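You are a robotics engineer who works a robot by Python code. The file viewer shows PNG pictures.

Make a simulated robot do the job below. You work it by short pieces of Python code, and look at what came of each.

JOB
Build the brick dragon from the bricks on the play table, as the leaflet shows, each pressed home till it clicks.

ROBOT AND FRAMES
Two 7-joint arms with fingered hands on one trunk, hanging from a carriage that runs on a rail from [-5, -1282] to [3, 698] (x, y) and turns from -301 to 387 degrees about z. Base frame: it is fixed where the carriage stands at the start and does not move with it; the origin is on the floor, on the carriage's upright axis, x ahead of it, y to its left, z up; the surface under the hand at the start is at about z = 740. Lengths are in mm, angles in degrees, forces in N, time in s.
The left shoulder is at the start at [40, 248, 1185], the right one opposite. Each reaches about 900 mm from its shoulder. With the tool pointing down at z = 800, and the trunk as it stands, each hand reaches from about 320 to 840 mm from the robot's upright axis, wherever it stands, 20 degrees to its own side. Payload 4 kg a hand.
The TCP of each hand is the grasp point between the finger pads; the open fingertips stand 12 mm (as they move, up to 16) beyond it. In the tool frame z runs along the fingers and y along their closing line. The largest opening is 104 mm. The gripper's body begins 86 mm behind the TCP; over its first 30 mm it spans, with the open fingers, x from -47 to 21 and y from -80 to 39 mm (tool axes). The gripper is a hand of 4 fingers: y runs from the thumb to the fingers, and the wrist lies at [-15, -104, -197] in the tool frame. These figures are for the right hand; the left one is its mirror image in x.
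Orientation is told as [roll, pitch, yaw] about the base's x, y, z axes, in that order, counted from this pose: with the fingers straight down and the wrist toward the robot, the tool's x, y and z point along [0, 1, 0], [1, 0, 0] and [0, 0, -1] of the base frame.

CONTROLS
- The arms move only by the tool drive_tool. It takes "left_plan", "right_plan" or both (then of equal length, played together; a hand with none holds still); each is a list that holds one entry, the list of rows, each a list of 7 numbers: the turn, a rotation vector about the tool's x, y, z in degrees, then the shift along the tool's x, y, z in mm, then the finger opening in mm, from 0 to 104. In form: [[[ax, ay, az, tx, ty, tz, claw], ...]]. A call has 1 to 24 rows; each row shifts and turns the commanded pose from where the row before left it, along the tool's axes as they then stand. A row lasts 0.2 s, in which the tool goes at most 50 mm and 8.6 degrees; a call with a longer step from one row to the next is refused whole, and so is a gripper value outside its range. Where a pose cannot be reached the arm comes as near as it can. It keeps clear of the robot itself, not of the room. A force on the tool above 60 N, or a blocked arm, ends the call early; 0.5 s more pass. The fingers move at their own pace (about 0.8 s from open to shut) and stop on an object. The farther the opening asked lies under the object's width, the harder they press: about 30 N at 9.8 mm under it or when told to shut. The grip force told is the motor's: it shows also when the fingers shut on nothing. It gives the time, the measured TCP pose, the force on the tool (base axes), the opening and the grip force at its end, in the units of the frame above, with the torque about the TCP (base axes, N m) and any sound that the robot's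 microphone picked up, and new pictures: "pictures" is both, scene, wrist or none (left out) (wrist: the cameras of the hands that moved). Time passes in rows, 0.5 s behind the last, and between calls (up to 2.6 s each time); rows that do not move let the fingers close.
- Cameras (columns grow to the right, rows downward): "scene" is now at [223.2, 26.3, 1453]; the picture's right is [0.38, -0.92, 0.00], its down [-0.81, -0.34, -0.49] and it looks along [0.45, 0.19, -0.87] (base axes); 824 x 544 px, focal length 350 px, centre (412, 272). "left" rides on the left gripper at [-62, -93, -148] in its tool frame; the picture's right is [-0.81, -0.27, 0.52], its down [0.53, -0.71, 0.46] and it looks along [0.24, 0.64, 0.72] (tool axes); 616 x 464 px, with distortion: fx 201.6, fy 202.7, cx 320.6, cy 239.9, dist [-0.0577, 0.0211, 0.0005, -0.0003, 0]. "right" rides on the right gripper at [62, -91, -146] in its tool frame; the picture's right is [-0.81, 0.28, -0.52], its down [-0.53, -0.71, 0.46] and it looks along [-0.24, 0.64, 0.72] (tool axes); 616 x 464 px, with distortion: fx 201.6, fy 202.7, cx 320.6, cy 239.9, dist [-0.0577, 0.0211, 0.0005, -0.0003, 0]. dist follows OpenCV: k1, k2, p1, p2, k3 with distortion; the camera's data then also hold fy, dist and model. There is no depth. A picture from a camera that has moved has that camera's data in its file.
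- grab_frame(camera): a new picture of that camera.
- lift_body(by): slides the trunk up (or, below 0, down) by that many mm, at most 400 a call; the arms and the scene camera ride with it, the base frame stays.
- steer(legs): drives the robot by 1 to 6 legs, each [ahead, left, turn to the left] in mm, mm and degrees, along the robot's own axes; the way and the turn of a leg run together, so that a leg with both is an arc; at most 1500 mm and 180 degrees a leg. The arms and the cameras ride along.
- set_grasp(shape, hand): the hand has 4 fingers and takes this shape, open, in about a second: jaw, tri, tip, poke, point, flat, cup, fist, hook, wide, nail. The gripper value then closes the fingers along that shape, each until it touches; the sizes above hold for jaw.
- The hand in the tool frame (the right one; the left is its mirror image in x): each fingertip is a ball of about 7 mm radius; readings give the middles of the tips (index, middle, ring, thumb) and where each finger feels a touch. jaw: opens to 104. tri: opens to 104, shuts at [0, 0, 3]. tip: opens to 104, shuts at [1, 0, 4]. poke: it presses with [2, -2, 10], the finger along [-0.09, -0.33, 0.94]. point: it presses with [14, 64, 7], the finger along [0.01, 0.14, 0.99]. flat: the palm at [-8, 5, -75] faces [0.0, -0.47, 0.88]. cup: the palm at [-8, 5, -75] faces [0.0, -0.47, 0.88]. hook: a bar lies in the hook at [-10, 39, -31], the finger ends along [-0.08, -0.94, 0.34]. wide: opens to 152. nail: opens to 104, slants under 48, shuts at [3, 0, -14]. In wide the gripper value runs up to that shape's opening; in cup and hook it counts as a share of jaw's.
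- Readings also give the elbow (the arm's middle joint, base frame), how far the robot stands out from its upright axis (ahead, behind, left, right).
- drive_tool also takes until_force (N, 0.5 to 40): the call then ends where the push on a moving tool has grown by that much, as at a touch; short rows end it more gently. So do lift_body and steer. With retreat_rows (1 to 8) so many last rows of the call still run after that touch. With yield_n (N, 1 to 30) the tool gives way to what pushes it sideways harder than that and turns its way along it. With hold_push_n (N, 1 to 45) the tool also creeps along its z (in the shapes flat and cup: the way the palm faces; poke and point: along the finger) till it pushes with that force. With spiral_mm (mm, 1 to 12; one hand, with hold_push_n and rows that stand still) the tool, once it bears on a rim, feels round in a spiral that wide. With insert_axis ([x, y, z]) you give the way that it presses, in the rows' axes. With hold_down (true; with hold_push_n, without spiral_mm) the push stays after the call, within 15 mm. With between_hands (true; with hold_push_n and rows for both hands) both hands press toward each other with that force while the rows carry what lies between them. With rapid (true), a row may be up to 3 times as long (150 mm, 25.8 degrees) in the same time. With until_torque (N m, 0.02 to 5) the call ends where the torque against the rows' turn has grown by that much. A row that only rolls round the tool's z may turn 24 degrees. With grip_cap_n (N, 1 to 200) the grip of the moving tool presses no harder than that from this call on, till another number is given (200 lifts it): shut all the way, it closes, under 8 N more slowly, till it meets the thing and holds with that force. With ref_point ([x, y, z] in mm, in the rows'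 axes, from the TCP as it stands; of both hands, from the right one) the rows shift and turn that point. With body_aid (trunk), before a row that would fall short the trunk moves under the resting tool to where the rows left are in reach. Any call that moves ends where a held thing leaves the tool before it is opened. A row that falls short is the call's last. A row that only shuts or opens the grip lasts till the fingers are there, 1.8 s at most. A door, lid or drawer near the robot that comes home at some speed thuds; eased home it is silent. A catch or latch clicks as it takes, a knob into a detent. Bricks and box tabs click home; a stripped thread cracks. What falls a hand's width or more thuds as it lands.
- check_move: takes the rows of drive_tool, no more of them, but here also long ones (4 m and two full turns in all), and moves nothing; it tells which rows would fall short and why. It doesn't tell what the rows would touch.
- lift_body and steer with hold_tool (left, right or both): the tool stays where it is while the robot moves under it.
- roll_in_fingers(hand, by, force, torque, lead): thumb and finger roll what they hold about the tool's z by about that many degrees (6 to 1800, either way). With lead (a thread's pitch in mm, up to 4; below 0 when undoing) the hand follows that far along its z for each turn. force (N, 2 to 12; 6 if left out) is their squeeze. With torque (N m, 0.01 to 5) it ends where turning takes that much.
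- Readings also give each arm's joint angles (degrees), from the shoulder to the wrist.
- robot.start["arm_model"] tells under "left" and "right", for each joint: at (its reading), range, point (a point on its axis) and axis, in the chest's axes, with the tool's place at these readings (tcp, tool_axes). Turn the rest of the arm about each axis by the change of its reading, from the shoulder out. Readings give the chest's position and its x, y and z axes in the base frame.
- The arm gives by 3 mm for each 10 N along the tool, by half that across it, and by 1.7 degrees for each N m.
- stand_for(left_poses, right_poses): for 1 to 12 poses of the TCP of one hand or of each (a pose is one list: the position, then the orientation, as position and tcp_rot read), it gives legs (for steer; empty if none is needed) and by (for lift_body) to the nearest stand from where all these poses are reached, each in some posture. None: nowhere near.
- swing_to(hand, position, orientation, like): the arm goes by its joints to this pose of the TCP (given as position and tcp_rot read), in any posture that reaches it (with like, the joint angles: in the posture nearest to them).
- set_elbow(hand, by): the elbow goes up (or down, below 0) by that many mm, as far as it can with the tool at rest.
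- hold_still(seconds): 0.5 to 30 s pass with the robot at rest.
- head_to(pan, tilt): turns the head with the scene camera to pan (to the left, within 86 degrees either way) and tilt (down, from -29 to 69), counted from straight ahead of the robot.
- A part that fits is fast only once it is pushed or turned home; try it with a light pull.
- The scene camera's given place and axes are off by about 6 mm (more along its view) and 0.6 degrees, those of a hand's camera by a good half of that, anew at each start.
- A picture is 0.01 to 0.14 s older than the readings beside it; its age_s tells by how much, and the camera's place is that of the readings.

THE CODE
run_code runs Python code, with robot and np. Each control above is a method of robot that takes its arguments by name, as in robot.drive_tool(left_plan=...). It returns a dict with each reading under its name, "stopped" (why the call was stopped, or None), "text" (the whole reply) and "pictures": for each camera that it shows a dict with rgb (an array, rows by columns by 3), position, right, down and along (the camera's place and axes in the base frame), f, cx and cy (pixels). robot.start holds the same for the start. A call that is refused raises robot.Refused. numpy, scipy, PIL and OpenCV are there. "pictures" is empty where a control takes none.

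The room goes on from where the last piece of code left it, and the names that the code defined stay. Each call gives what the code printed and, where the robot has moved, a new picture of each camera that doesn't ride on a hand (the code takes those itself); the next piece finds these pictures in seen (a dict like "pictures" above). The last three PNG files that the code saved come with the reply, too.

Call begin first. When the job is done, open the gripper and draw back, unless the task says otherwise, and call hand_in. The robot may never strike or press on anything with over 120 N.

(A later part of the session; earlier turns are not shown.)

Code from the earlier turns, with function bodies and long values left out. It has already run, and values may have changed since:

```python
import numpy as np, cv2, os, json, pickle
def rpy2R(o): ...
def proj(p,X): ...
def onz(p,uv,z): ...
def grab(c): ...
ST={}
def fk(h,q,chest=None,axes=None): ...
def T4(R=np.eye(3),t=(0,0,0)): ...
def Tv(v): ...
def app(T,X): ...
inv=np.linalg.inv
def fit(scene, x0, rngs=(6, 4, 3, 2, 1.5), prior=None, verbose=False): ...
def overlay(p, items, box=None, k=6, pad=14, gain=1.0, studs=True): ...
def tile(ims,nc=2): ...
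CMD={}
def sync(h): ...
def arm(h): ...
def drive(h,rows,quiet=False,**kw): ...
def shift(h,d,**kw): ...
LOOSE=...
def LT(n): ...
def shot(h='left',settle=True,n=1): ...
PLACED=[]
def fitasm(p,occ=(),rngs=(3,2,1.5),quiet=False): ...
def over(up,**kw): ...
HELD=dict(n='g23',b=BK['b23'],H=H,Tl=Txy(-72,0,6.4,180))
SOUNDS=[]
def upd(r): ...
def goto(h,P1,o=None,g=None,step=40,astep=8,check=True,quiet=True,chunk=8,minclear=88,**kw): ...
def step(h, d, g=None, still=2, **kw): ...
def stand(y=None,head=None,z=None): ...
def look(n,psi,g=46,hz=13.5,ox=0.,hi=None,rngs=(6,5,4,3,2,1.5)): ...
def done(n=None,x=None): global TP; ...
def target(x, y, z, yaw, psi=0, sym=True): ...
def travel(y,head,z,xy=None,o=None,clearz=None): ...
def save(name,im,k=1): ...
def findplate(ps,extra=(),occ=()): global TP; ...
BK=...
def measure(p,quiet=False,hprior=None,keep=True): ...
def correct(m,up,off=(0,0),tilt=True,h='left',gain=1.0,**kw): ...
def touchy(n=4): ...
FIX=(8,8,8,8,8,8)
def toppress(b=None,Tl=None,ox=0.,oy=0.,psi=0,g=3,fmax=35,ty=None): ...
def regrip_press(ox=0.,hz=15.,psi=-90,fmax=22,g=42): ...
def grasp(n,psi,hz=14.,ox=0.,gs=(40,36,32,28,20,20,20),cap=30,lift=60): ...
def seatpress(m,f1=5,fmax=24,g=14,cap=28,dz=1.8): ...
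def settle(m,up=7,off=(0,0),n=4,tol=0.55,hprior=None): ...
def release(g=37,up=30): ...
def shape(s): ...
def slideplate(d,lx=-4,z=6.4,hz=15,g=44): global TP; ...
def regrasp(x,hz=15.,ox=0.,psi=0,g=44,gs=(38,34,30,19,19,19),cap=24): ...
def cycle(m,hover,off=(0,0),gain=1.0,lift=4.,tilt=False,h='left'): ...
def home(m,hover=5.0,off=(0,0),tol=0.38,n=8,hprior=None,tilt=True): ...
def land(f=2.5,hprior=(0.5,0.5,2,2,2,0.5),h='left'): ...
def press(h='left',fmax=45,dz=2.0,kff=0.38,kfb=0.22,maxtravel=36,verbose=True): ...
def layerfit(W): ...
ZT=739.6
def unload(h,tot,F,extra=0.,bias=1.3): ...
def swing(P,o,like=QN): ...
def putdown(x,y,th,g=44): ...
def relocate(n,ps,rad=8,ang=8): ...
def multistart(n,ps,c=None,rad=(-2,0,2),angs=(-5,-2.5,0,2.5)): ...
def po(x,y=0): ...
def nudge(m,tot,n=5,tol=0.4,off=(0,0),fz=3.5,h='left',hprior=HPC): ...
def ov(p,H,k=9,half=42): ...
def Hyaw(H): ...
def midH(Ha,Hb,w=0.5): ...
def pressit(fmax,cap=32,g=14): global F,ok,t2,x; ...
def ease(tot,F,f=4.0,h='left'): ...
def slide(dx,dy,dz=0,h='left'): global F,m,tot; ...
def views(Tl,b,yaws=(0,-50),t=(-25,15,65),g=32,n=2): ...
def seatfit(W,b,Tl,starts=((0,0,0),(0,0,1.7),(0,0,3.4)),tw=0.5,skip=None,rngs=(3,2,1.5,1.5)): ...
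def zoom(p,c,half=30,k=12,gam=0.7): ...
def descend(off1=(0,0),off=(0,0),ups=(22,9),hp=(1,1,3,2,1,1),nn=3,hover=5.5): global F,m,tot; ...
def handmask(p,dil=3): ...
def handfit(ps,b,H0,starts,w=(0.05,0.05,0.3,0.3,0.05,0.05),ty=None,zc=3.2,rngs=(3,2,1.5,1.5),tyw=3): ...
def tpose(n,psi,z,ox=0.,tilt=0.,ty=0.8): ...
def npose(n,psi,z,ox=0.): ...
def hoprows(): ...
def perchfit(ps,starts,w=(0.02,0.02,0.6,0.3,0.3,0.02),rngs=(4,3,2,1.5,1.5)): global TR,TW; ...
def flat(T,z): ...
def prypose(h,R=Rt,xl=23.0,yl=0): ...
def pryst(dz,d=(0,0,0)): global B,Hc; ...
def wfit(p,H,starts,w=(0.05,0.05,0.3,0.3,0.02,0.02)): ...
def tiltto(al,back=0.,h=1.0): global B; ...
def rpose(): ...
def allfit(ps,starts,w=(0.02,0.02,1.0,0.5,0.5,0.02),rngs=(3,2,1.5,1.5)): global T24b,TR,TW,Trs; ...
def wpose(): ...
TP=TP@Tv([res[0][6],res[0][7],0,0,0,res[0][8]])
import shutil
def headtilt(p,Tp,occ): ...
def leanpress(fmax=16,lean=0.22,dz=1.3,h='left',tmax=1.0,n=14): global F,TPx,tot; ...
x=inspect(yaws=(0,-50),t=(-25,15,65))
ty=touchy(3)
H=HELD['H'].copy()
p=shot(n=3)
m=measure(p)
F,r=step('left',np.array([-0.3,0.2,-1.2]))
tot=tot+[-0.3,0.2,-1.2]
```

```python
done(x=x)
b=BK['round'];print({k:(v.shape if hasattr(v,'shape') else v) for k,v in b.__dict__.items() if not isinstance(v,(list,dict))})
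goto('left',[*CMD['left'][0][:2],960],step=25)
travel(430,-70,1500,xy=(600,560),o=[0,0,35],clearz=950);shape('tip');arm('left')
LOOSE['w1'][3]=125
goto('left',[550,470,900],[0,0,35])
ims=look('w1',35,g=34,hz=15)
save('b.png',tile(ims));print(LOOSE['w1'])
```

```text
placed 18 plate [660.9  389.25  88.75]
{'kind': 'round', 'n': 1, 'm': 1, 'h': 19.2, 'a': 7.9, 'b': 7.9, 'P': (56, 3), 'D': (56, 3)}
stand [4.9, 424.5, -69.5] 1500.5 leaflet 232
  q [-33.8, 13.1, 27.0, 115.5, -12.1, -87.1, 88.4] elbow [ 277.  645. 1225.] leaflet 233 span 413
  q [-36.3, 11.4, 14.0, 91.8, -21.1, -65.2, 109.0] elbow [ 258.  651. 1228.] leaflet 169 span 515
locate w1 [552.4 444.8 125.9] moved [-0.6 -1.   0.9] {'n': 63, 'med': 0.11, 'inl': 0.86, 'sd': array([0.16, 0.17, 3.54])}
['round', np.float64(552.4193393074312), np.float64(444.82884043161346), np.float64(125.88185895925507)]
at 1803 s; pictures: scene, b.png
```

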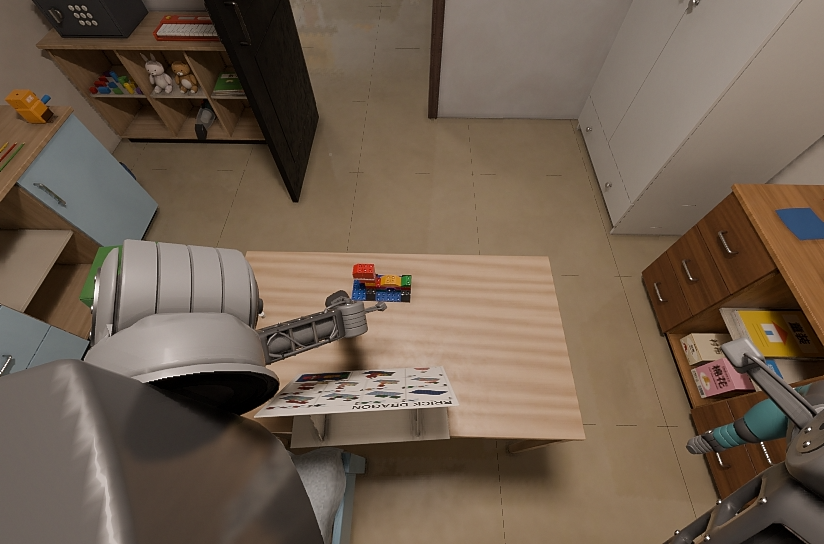

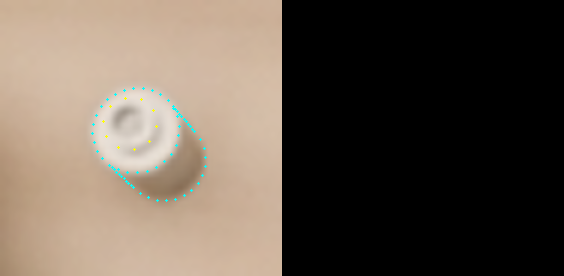

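```python
def rloc(n,p,rngs=(3,2,1.5)):
    T0=LT(n);x,info=fit(lambda x:[(p,BK['round'],T4(t=[x[0],x[1],0])@T0,[])],np.zeros(2),rngs=rngs)
    LOOSE[n][1]+=x[0];LOOSE[n][2]+=x[1];print('  rloc',np.round(LOOSE[n][1:3],1),x,info['n'],info['med'],info['inl'])
    return overlay(p,[(BK['round'],LT(n),[])],gain=1.4,k=8,pad=22)
def rgrasp(n,psi,zt=18.3,cap=7):
    LOOSE[n][3]=psi+90;R=rpy2R([0,0,psi]);ims=[]
    def want(): return np.array([LOOSE[n][1],LOOSE[n][2],ZT+zt])-R@np.array([0.0,0.0,0])
    goto('left',want()+[0,0,45],R,g=16);upd(robot.hold_still(seconds=0.5));print('  tips at 16',np.array(ST['left_fingertips'])[[0,3]].ravel())
    goto('left',want()+[0,0,22],R,g=30,step=8);B=shot(n=2);ims.append(rloc(n,B))
    e=want()-B['T'][:3,3];step('left',e*[0.7,0.7,0],still=1)
    r=shift('left',[0,0,e[2]+0.5],step=5,until_force=2,check=False);assert not r['stopped']
    for i in range(4):
        C=shot(n=2);im=rloc(n,C);e=want()-C['T'][:3,3];print('  off (tool)',R.T@e)
        if abs(e[2])<0.9 and abs(R[:,0]@e)<0.7 and abs(R[:,1]@e)<1.3 or i==3: break
        step('left',e*0.55,still=1)
    ims.append(im)
    r=drive('left',[[0,0,0,0,0,0,g] for g in (26,22,18,14,6,6,6)],grip_cap_n=cap)
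    D=shot(n=2);ims.append(rloc(n,D));H0=inv(D['T'])@LT(n);print('  in hand',H0[:3,3])
    shift('left',[0,0,8],step=4,check=False);shift('left',[0,0,22],step=8,check=False)
    HELD.clear();HELD.update(n=n,b=BK['round'],H=H0,was=LOOSE.pop(n))
    E=shot(n=3);ty=touchy(3);print('  touch',ty,ST['left_touch'],ST['left_gripper_width'],E['tips'][[0,3]].ravel())
    HELD['H']=handfit([E],BK['round'],H0,[(0,0,0,0,0,0)],w=(0.05,0.05,1.0,0.3,0.3,5),ty=ty-0.1,zc=15,rngs=(2,1.5,1.5),tyw=2);print(np.round(HELD['H'],3))
    ims.append(overlay(E,[(BK['round'],E['T']@HELD['H'],[])],gain=1.4,k=8,pad=22));save('a.png',tile(ims,4))
rgrasp('w1',35)
```

```text
tips at 16 [ -0.9  14.9   3.8  -0.2 -16.2   3.4]
  rloc [552.3 445.2] [-0.11  0.4 ] 47 0.19 0.85
  rloc [552.  445.7] [-0.33  0.43] 61 0.16 0.87
  off (tool) [0.69 0.97 3.43]
  rloc [553.1 446.3] [1.17 0.62] 61 0.25 0.75
  off (tool) [-0.96  0.91  0.75]
  rloc [553.2 445.2] [ 0.04 -1.12] 58 0.15 0.78
  off (tool) [-0.34  0.19 -0.63]
left P [553.0, 444.9, 757.5] o [-0.1, 0.1, 35.1] F [0.8, 0.2, 0.2] M [-0.01, 0.03, 0.03] w 18.0 gf 6.9 stop None
    | left_mean force: [0.12, 0.03, -0.02]
    | left_touch: [[-0.9, 7.9, 3.2], -, -, [-1.2, -8.2, 2.2]]
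    | right_mean force: [-0.01, 0.13, 0.17]
  rloc [552.6 444.3] [-0.56 -0.86] 35 0.24 0.8
  in hand [-0.7  -0.74 17.67]
  touch -0.20000000000000018 [[-1.3, 8.0, 2.6], None, None, [-1.1, -8.4, 2.5]] 18.0 [ -1.3  13.2   2.9  -1.5 -13.8   1.7]
[ 0.26 -0.36 -0.27  0.29 -1.04 -0.  ] 0.25 0.69 36 [0.32 0.53 0.51 1.82 1.24 0.14]
[[ 1.    0.   -0.02 -0.44]
 [ 0.   -1.    0.   -0.38]
 [-0.02 -0.   -1.   17.94]
 [ 0.    0.    0.    1.  ]]
at 1817 s; pictures: scene, a.png
```

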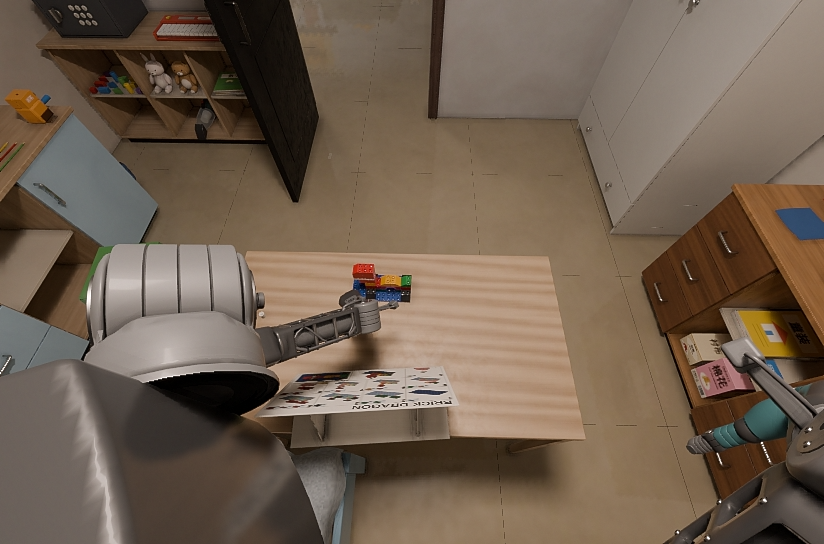

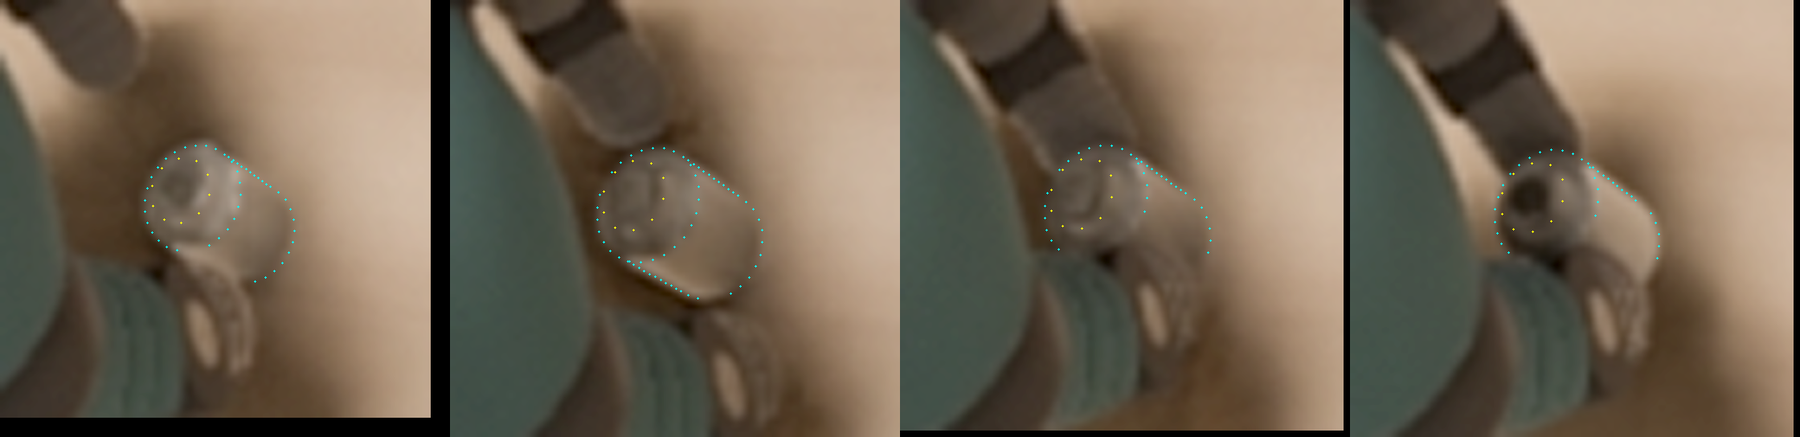

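```python
goto('left',[560,445,965],step=25)
goto('left',[620,440,965],[0,0,-30],step=25);arm('left')
stand(480,-70,1490);arm('left')
goto('left',[660,440,950],[0,0,-91],step=25);arm('left')
target(40,-8,128,-90,psi=-91,sym=False)
over(40); arm('left')
p=shot(n=3)
findplate([p],occ=[(HELD['b'],p['T']@HELD['H'])])
RP=(0.3,0.6,2.0,1.0,0.6,8)
m=measure(p,hprior=RP)
save('a.png',m['im'])
print(np.round(m['H'],3),touchy(3),ST['left_touch'])
```

```text
q [-62.6, 37.0, 27.1, 108.6, 14.0, -30.8, 55.3] elbow [ 368.  742. 1361.] leaflet 315 span 445
stand [1.1, 485.0, -69.4] 1490.3 leaflet 314
  q [-62.5, 36.9, 27.1, 108.6, 14.1, -30.9, 55.3] elbow [ 368.  804. 1350.] leaflet 315 span 445
  q [-46.4, 52.3, 22.1, 82.2, 108.0, -38.7, -73.9] elbow [ 455.  737. 1341.] leaflet 342 span 550
hand at seat [ -1.13  -0.22 -91.2 ]
  q [-36.9, 51.6, 15.7, 74.2, 108.4, -41.0, -77.1] elbow [ 459.  713. 1318.] leaflet 336 span 577
plate moved [-0.8  -0.63  0.08] now [661.52 388.43  88.83] 0.42 0.61
in hand change [ 0.2   0.24 -0.06 -0.03  0.01 -0.  ] 30 0.38 0.73
plate [-0.21 -0.04 -0.18  0.07  0.25 -0.07] 1282 0.38 0.62 [0.15 0.07 0.27 0.06 0.06 0.06]
brick from its seat (own axes) [-2.64  0.28 39.4   0.45 -0.22  0.18] tips x [-1.6 -0.6]
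[[ 1.    0.   -0.02 -0.24]
 [ 0.   -1.    0.   -0.62]
 [-0.02 -0.   -1.   17.99]
 [ 0.    0.    0.    1.  ]] 0.4333333333333333 [[-0.8, 8.1, 3.4], None, None, [-0.8, -8.2, 3.0]]
at 1829 s; pictures: scene, a.png
```

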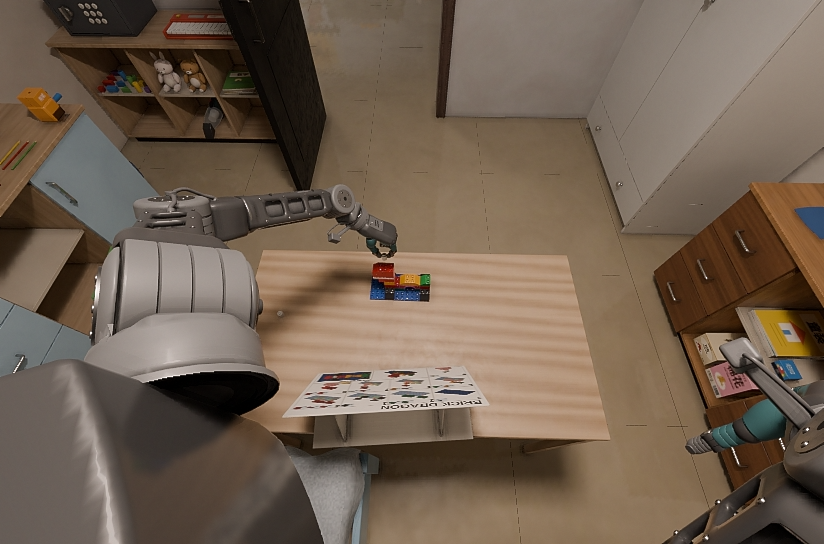

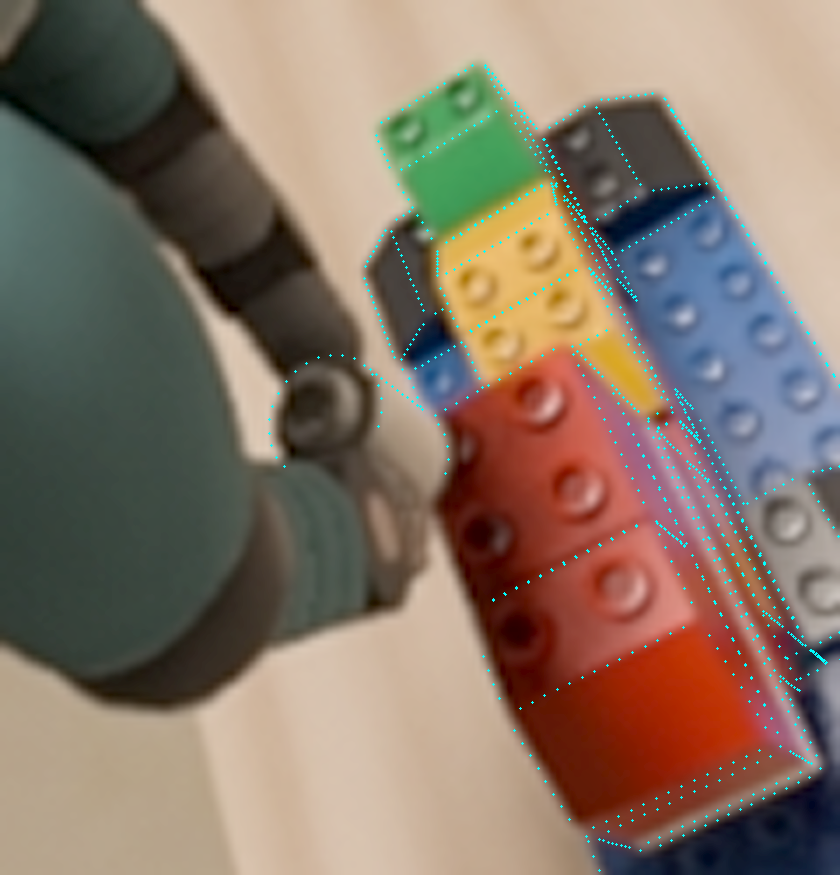

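```python
_fitasm=fitasm
LOCAL=['wp','r24','rs','r22b','w1','r23b']
def fitasm(p,occ,quiet=False):
    Tp0,S=_fitasm(p,occ,quiet=True)
    def sc(x):
        piv=T4(t=[40,0,128.]);T=Tp0@piv@Tv(x)@inv(piv)
        A=[(n,b,T@Tl) for n,b,Tl in PLACED]
        return [(p,bb,TT,[a[1:] for j,a in enumerate(A) if j!=k]+list(occ)) for k,(n,bb,TT) in enumerate(A) if n in LOCAL],T
    x,info=fit(lambda x:sc(x)[0],np.zeros(6),rngs=(2,1.5,1.5),prior=lambda x:x*[0.1,0.1,2.5,5,5,1.5])
    if not quiet: print('  head vs whole',x,info['n'],info['med'],info['inl'])
    S2,T=sc(x);return T,S2
HELD['H']=midH(HELD['H'],m['H'],0.5)
m=measure(p,hprior=FIX)
correct(m,22,tilt=False); m=measure(shot(),hprior=FIX,quiet=True)
correct(m,9,step=6,tilt=False); p=shot(n=3);m=measure(p,hprior=FIX)
m1=measure(p,hprior=RP)
save('a.png',tile([m1['im'],ov(p,m1['H'],k=14,half=28)]))
```

```text
in hand change [ 0.01  0.   -0.   -0.    0.   -0.  ] 32 0.42 0.72
  head vs whole [ 0.63  0.03  0.11  0.03 -0.09  0.04] 380 0.86 0.43
brick from its seat (own axes) [-2.72 -0.41 39.32  0.37 -0.25  0.13] tips x [-1.6 -0.6]
brick from its seat (own axes) [ 0.44  0.72 21.94 -0.32  0.24 -0.47] tips x [-1.2 -1. ]
in hand change [ 0.02  0.01 -0.   -0.   -0.    0.  ] 34 0.41 0.82
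  head vs whole [-0.1  -0.56 -0.18 -0.04  0.07 -0.07] 335 0.67 0.47
brick from its seat (own axes) [-0.43  0.28 10.3   0.44 -0.07  0.27] tips x [-1.3  0.6]
in hand change [ 0.26  0.06 -0.06  0.   -0.49  0.  ] 34 0.35 0.88
  head vs whole [-0.1  -0.56 -0.18 -0.04  0.07 -0.07] 335 0.67 0.47
brick from its seat (own axes) [-0.19  0.33 10.24  0.44 -0.56  0.27] tips x [-1.3  0.6]
at 1832 s; pictures: scene, a.png
```

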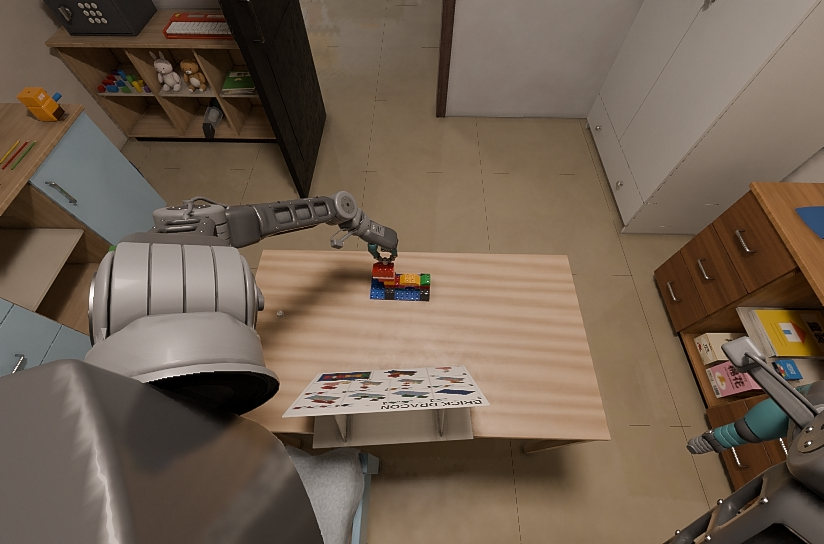

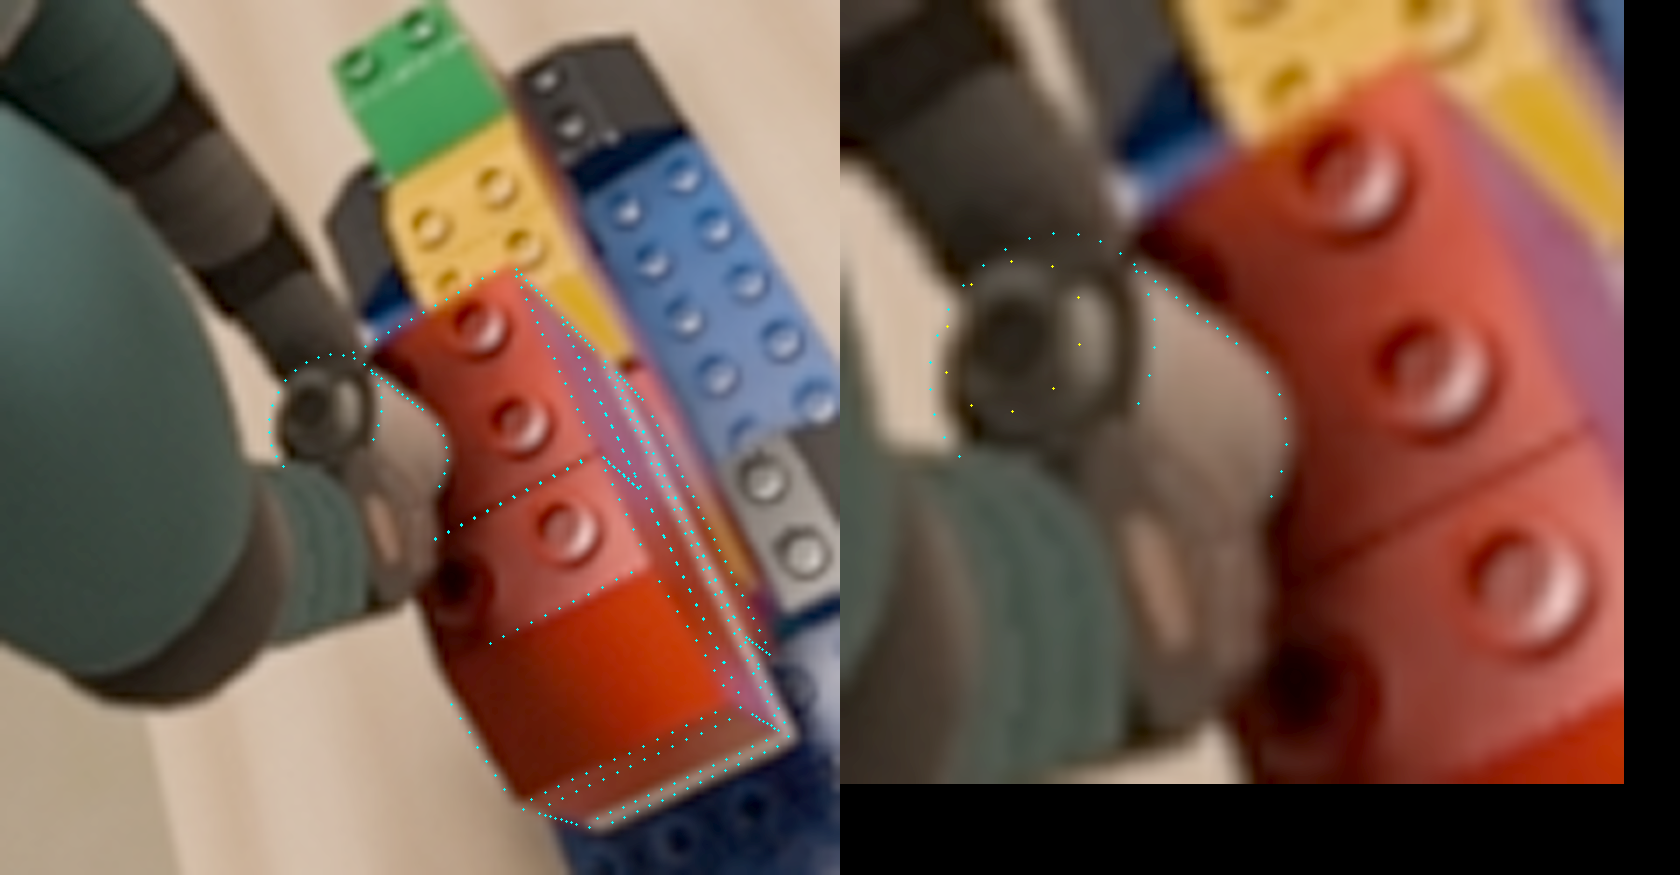

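```python
HELD['H']=midH(HELD['H'],m1['H'],0.5)
m=measure(p,hprior=FIX,quiet=True)
m=home(m,hover=5.5,n=5,tol=0.5,tilt=False)
m,tot,F=land(f=1.5,hprior=(1,1,3,2,1,8))
print(ST['left_touch'],ST['left_moment'])
save('a.png',ov(m['p'],m['H'],k=14,half=28))
```

```text
brick from its seat (own axes) [-0.31  0.31 10.27  0.44 -0.32  0.27] tips x [-1.3  0.6]
brick from its seat (own axes) [-0.06  0.45  5.91  0.43 -0.38  0.4 ] tips x [ 0.2 -1.4]
  landed after -2.4000000000000004 [0.  0.3 1.6]
in hand change [-0.09 -0.07 -0.01  0.    0.07  0.  ] 37 0.32 0.78
  head vs whole [-0.16 -0.58 -0.19 -0.06  0.08 -0.19] 336 0.63 0.47
brick from its seat (own axes) [-0.28 -0.2   4.48  0.43 -0.32  0.38] tips x [-1.4 -0.6]
[[-0.8, 9.0, 3.9], None, None, [-1.2, -7.1, 3.5]] [0.0, 0.02, 0.03]
at 1836 s; pictures: scene, b.png, a.png
```

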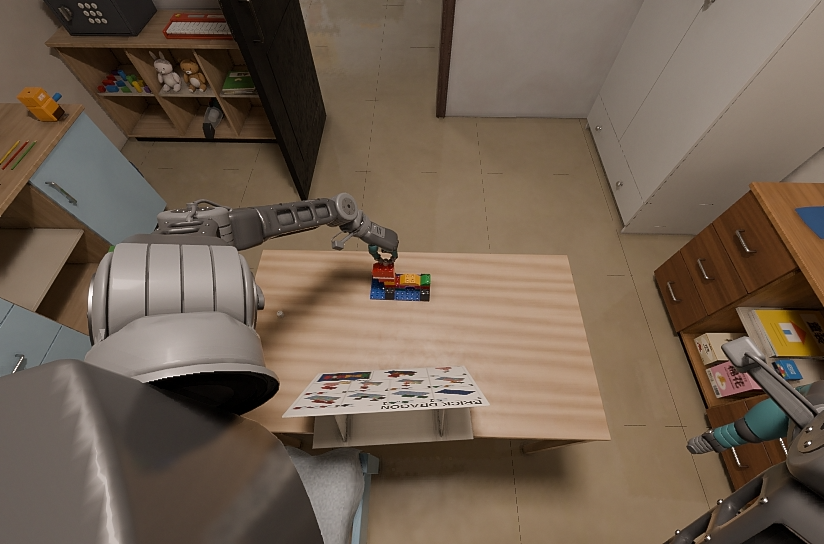

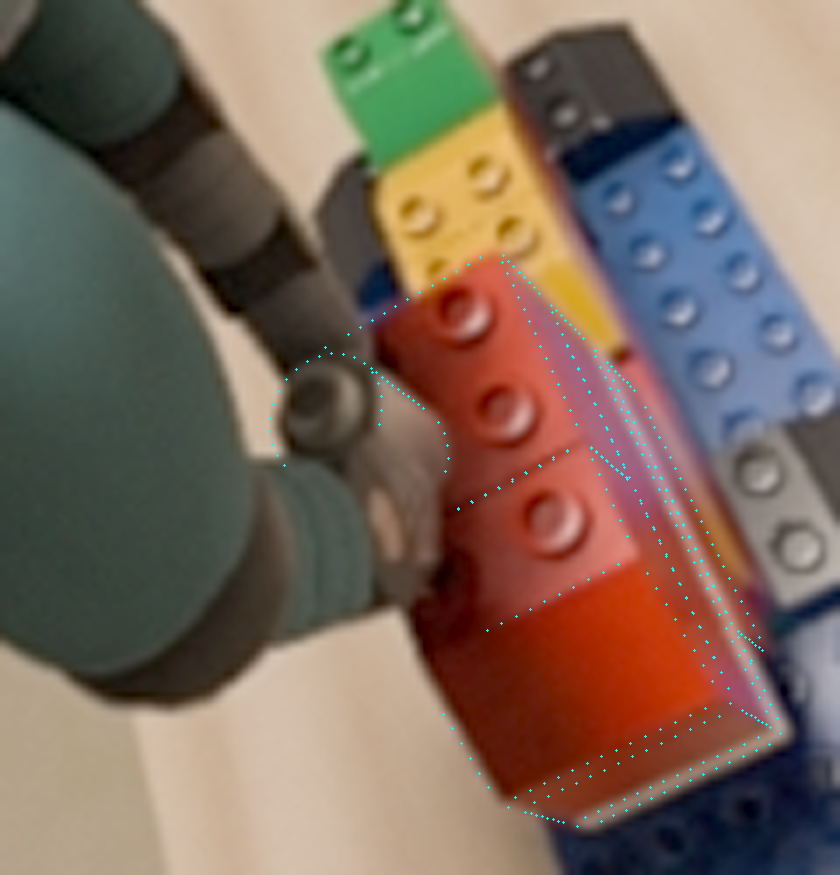

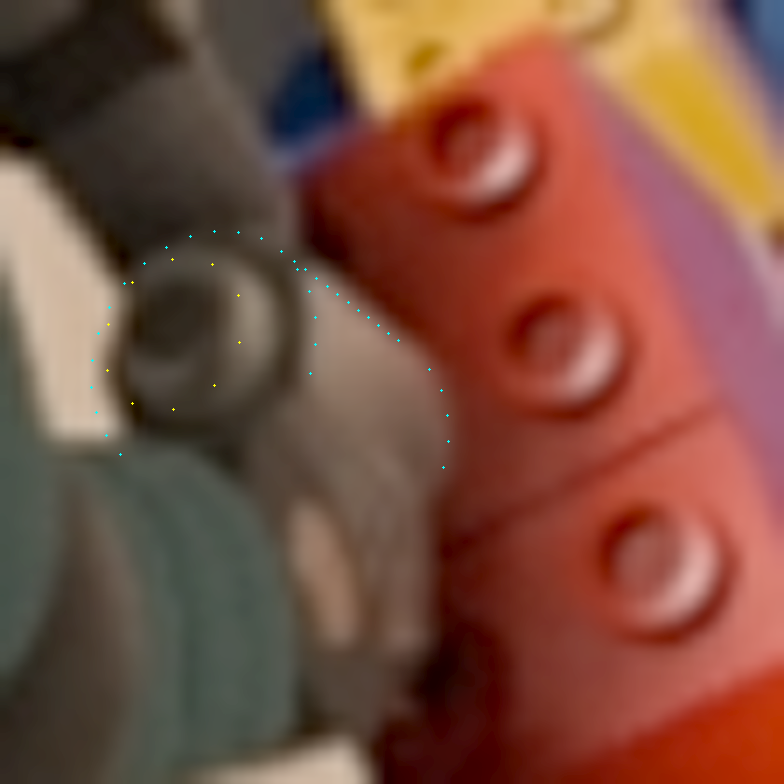

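```python
drive('left',[[0,0,0,0,0,0,2]]*2,grip_cap_n=12,quiet=True)
def rpress(fmax=6,dz=0.8,h='left',n=12):
    global tot,F,m
    n0=len(SOUNDS);S=fk(h,ST[h+'_joint angles'])[2][1];u=(S-CMD[h][0])*[1,1,0];u/=np.linalg.norm(u);z0=ST[h+'_position'][2]
    for i in range(n):
        d=np.array([0,0,-dz])+0.3*dz*u+np.clip(0.2*F*[1,1,0],-0.5,0.5)
        F,r=step(h,d);tot=tot+d;print('  F own',(m['Tt'][:3,:3].T@F).round(1),'sunk %.1f'%(z0-r[h+'_position'][2]),end=' ');m=measure(shot(),hprior=(0.6,1,3,2,0.6,8),quiet=True)
        if any('click' in s[1] for s in SOUNDS[n0:]) or F[2]>=fmax or r['stopped']: break
    print(SOUNDS[n0:],r.get('left_touch'));save('a.png',tile([m['im'],ov(m['p'],m['H'],k=14,half=28)]));return any('click' in s[1] for s in SOUNDS[n0:])
ok=rpress(6)
```

```text
F own [-0.5  0.8  3.1] sunk 1.5 brick from its seat (own axes) [ 2.63 -0.61  3.3   0.4  -0.24  0.4 ] tips x [-0.6 -0.9]
  F own [-0.5 -0.3  2.6] sunk 1.3 brick from its seat (own axes) [ 0.38 -0.17  2.37  0.28 -0.62  0.12] tips x [-0.6 -0.9]
  F own [-0.4  0.3  3.3] sunk 2.5 brick from its seat (own axes) [ 0.37 -0.48  1.8   0.47 -0.81  0.22] tips x [-0.6 -0.9]
  F own [0.3 0.  3.5] sunk 4.1 brick from its seat (own axes) [-0.05  0.    0.51  0.22 -0.65  0.22] tips x [-0.6 -0.9]
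  F own [-0.6 -0.4  4.5] sunk 4.3 brick from its seat (own axes) [-0.07  0.01  0.32  0.21 -0.8   0.27] tips x [-0.6 -0.9]
  ** SOUND 1843.4 heard: click
  F own [ 0.4 -0.2  4.7] sunk 4.8 brick from its seat (own axes) [ 0.51 -0.13 -0.12  0.16 -0.71 -0.27] tips x [-0.6  0.1]
[(1843.4, 'heard: click')] [[-1.0, 7.7, 3.1], None, None, [-0.2, -7.3, 2.1]]
at 1844 s; pictures: scene, a.png
```

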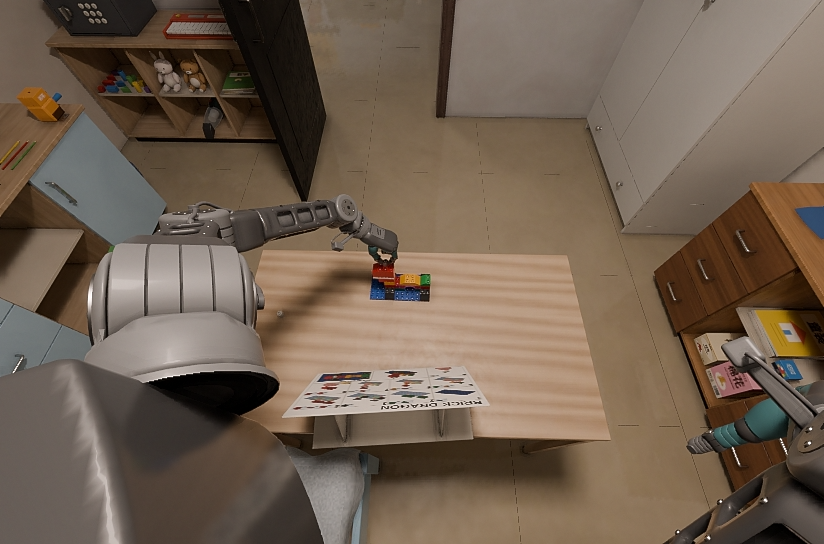

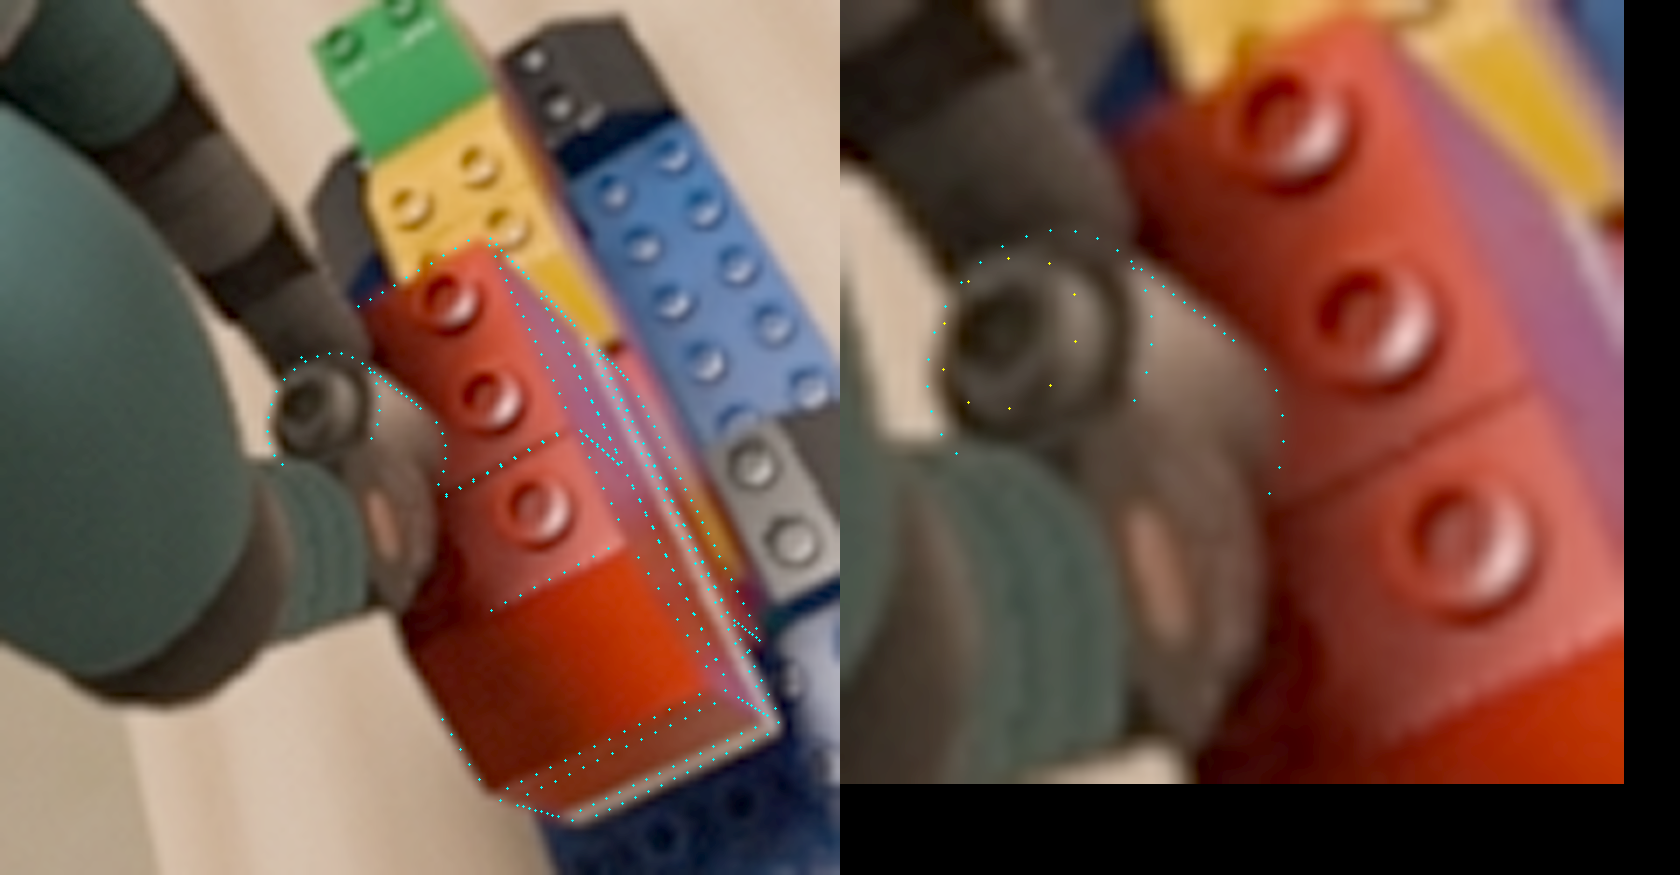

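```python
def rrelease():
    global F
    S=fk('left',ST['left_joint angles'])[2][1];u=(S-CMD['left'][0])*[1,1,0];u/=np.linalg.norm(u)
    for i in range(3):
        if F[2]<2.2: break
        z=min(1.2,(F[2]-1)*0.35);F,r=step('left',np.array([0,0,z])-0.3*z*u+np.clip(0.2*F*[1,1,0],-0.5,0.5));print('  ease',F.round(1))
    r=drive('left',[[0,0,0,0,0,-s,g] for s,g in ((0,20),(0.3,28),(0.8,30),(2,30))],quiet=True);print('  open',r['left_wrist_force'],r.get('left_touch'))
    sync('left');shift('left',[0,0,35],step=7,check=False);sync('left')
rrelease()
done()
W=views(HELD['Tl'],HELD['b'],yaws=(-90,-40),g=30)
findplate(W)
res,sc_=seatfit(W,HELD['b'],HELD['Tl'],starts=((0,0,0),(0,0,2.0)),rngs=(2,1.5,1.5),skip=len(PLACED)-1)
c=app(TP@HELD['Tl'],np.array([0,0,0.]))
save('a.png',tile([zoom(p,c,45,8) for p in W],2));arm('left')
```

```text
ease [ 0.1 -0.1  3.3]
  ease [ 0.4 -0.8  2.5]
  ease [-0.2 -1.2  2.7]
  open [-0.1, 0.4, -0.3] None
placed 19 plate [661.52 388.43  88.83]
plate moved [ 1.06 -0.66 -0.15] now [662.2  389.48  88.67] 0.29 0.71
(0, 0, 0) -> [  0.05   0.34   0.23   1.06   0.19 -13.01] sd [0.29 0.32 0.63 0.87 0.77 2.83] plate [-0.06  0.12  0.04] 0.25 0.74 2569
(0, 0, 2.0) -> [  0.03   0.17  -0.04   0.76   0.28 -16.49] sd [0.31 0.32 0.68 0.89 0.82 2.07] plate [-0.06  0.12  0.04] 0.25 0.74 2572
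  q [-47.7, 38.8, 26.7, 95.5, 39.7, -29.4, 18.0] elbow [ 391.  761. 1305.] leaflet 350 span 500
at 1853 s; pictures: scene, a.png
```

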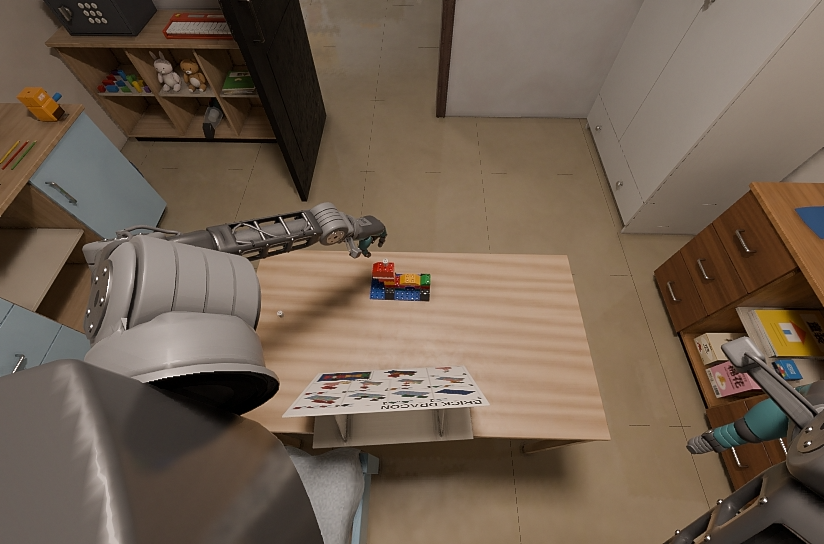

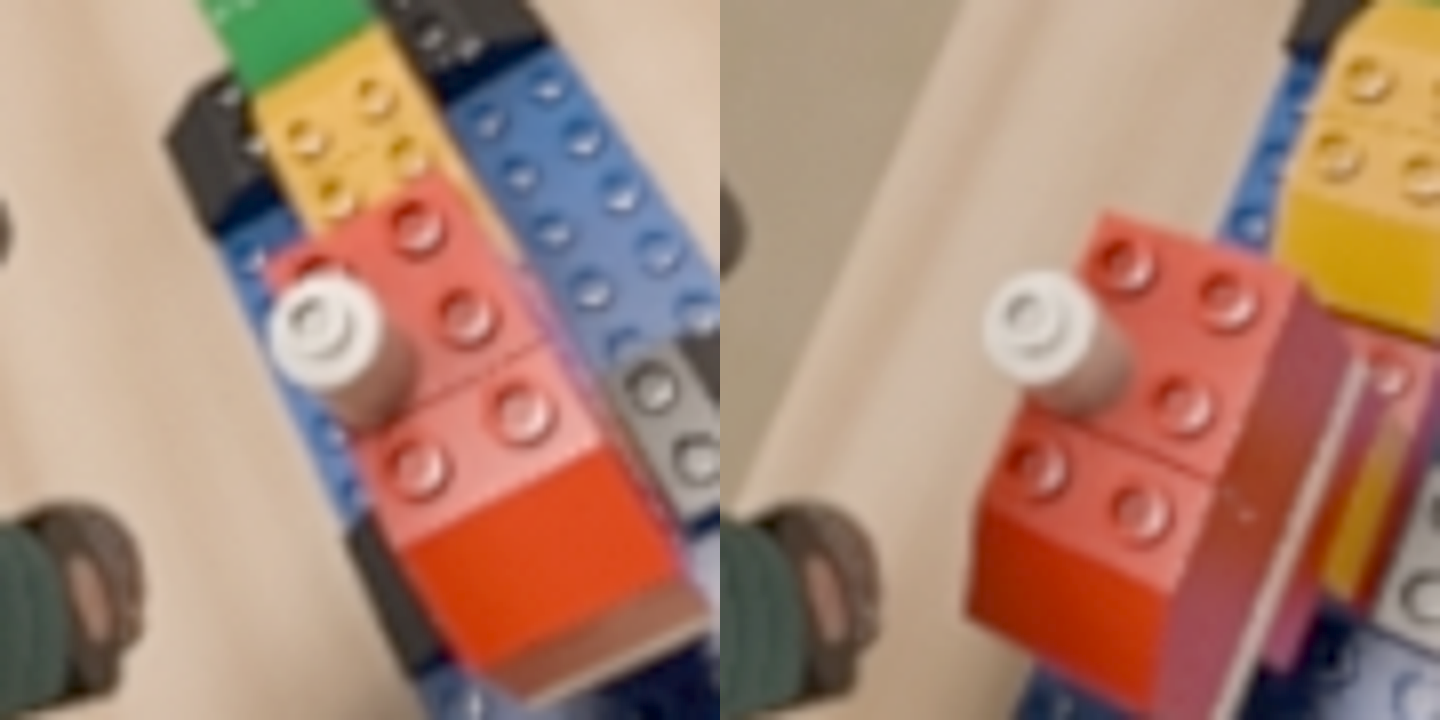

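```python
HELD.clear()
Sx=grab('scene');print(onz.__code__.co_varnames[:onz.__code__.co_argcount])
try: w=onz(Sx,np.array([280,313.]),ZT+15)
except TypeError: w=onz(Sx,280,313.,ZT+15)
print(w);w=np.array(w).ravel()
LOOSE['w2'][1:]=[w[0],w[1],115]
goto('left',[*CMD['left'][0][:2],975],step=25)
travel(680,-70,1480,xy=(630,540),o=[0,0,20],clearz=970);arm('left')
R=rpy2R([0,0,25]);goto('left',np.array([w[0],w[1],ZT])-R@np.array([-30,10,90.]),R,g=30);arm('left')
B=shot(n=2);uv=proj(B,np.array([w[0],w[1],ZT+15]));print(uv)
save('a.png',overlay(B,[(BK['round'],LT('w2'),[])],gain=1.2,k=6,pad=40))
```

```text
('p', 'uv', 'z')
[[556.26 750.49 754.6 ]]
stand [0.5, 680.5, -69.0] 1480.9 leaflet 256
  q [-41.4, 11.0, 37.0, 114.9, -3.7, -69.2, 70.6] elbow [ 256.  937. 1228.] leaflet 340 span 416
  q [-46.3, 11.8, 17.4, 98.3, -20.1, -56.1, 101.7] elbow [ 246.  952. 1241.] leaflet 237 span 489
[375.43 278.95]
at 1861 s; pictures: scene, a.png
```

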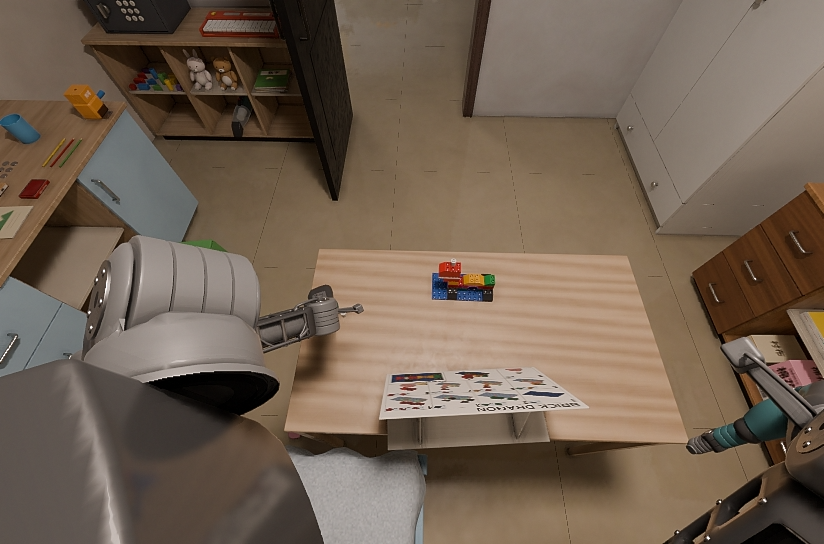

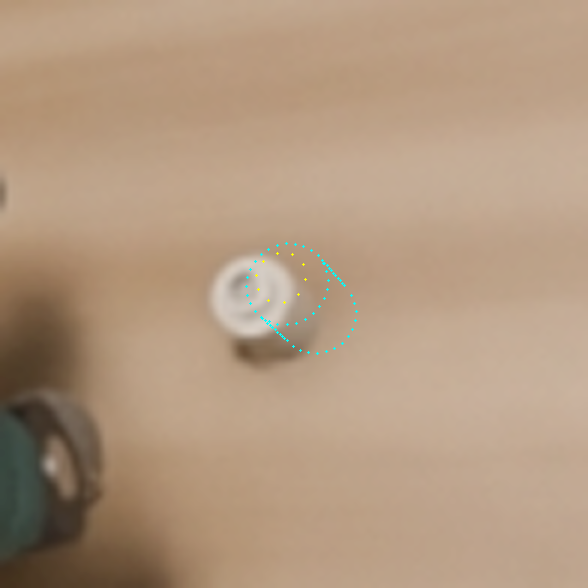

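```python
uv0=np.array(proj(B,np.array([LOOSE['w2'][1],LOOSE['w2'][2],ZT+19.2]))).ravel()
w=np.array(onz(B,uv0+[-5.8,2.0],ZT+19.2)).ravel();print(w);LOOSE['w2'][1:3]=[w[0],w[1]]
im=rloc('w2',B);save('b.png',im)
rgrasp('w2',25)
```

```text
[554.5  757.31 758.8 ]
  rloc [554.7 757.4] [0.16 0.13] 58 0.22 0.86
  tips at 16 [ -1.1  13.2   4.5   0.4 -16.2   2.5]
  rloc [555.1 758. ] [0.48 0.58] 42 0.17 1.0
  rloc [554.6 757.7] [-0.52 -0.29] 62 0.25 0.97
  off (tool) [-0.34 -0.06  1.2 ]
  rloc [554.4 757.6] [-0.17 -0.12] 61 0.22 0.95
  off (tool) [0.52 0.4  0.2 ]
left P [553.9, 757.0, 758.9] o [0.1, 0.4, 25.0] F [1.0, -0.7, 0.4] M [0.03, -0.03, -0.01] w 18.4 gf 6.9 stop None
    | left_mean force: [-0.05, 0.1, 0.08]
    | left_touch: [[0.7, 9.0, 3.2], -, -, [0.4, -7.0, 1.4]]
    | right_mean force: [-0.13, 0.08, -0.07]
  rloc [554.5 757.8] [0.06 0.17] 38 0.17 0.97
  in hand [ 0.53  0.61 18.5 ]
  touch 0.75 [[0.1, 8.6, 2.9], None, None, [0.3, -6.5, 2.1]] 18.4 [ -1.4  13.6   3.1  -0.3 -12.9   1.4]
[ 0.24 -0.19 -0.12 -0.17 -0.7   0.  ] 0.11 0.97 38 [0.29 0.5  0.48 1.65 1.01 0.14]
[[ 1.   -0.   -0.01  0.77]
 [-0.   -1.   -0.01  0.8 ]
 [-0.01  0.01 -1.   18.62]
 [ 0.    0.    0.    1.  ]]
at 1874 s; pictures: scene, b.png, a.png
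```

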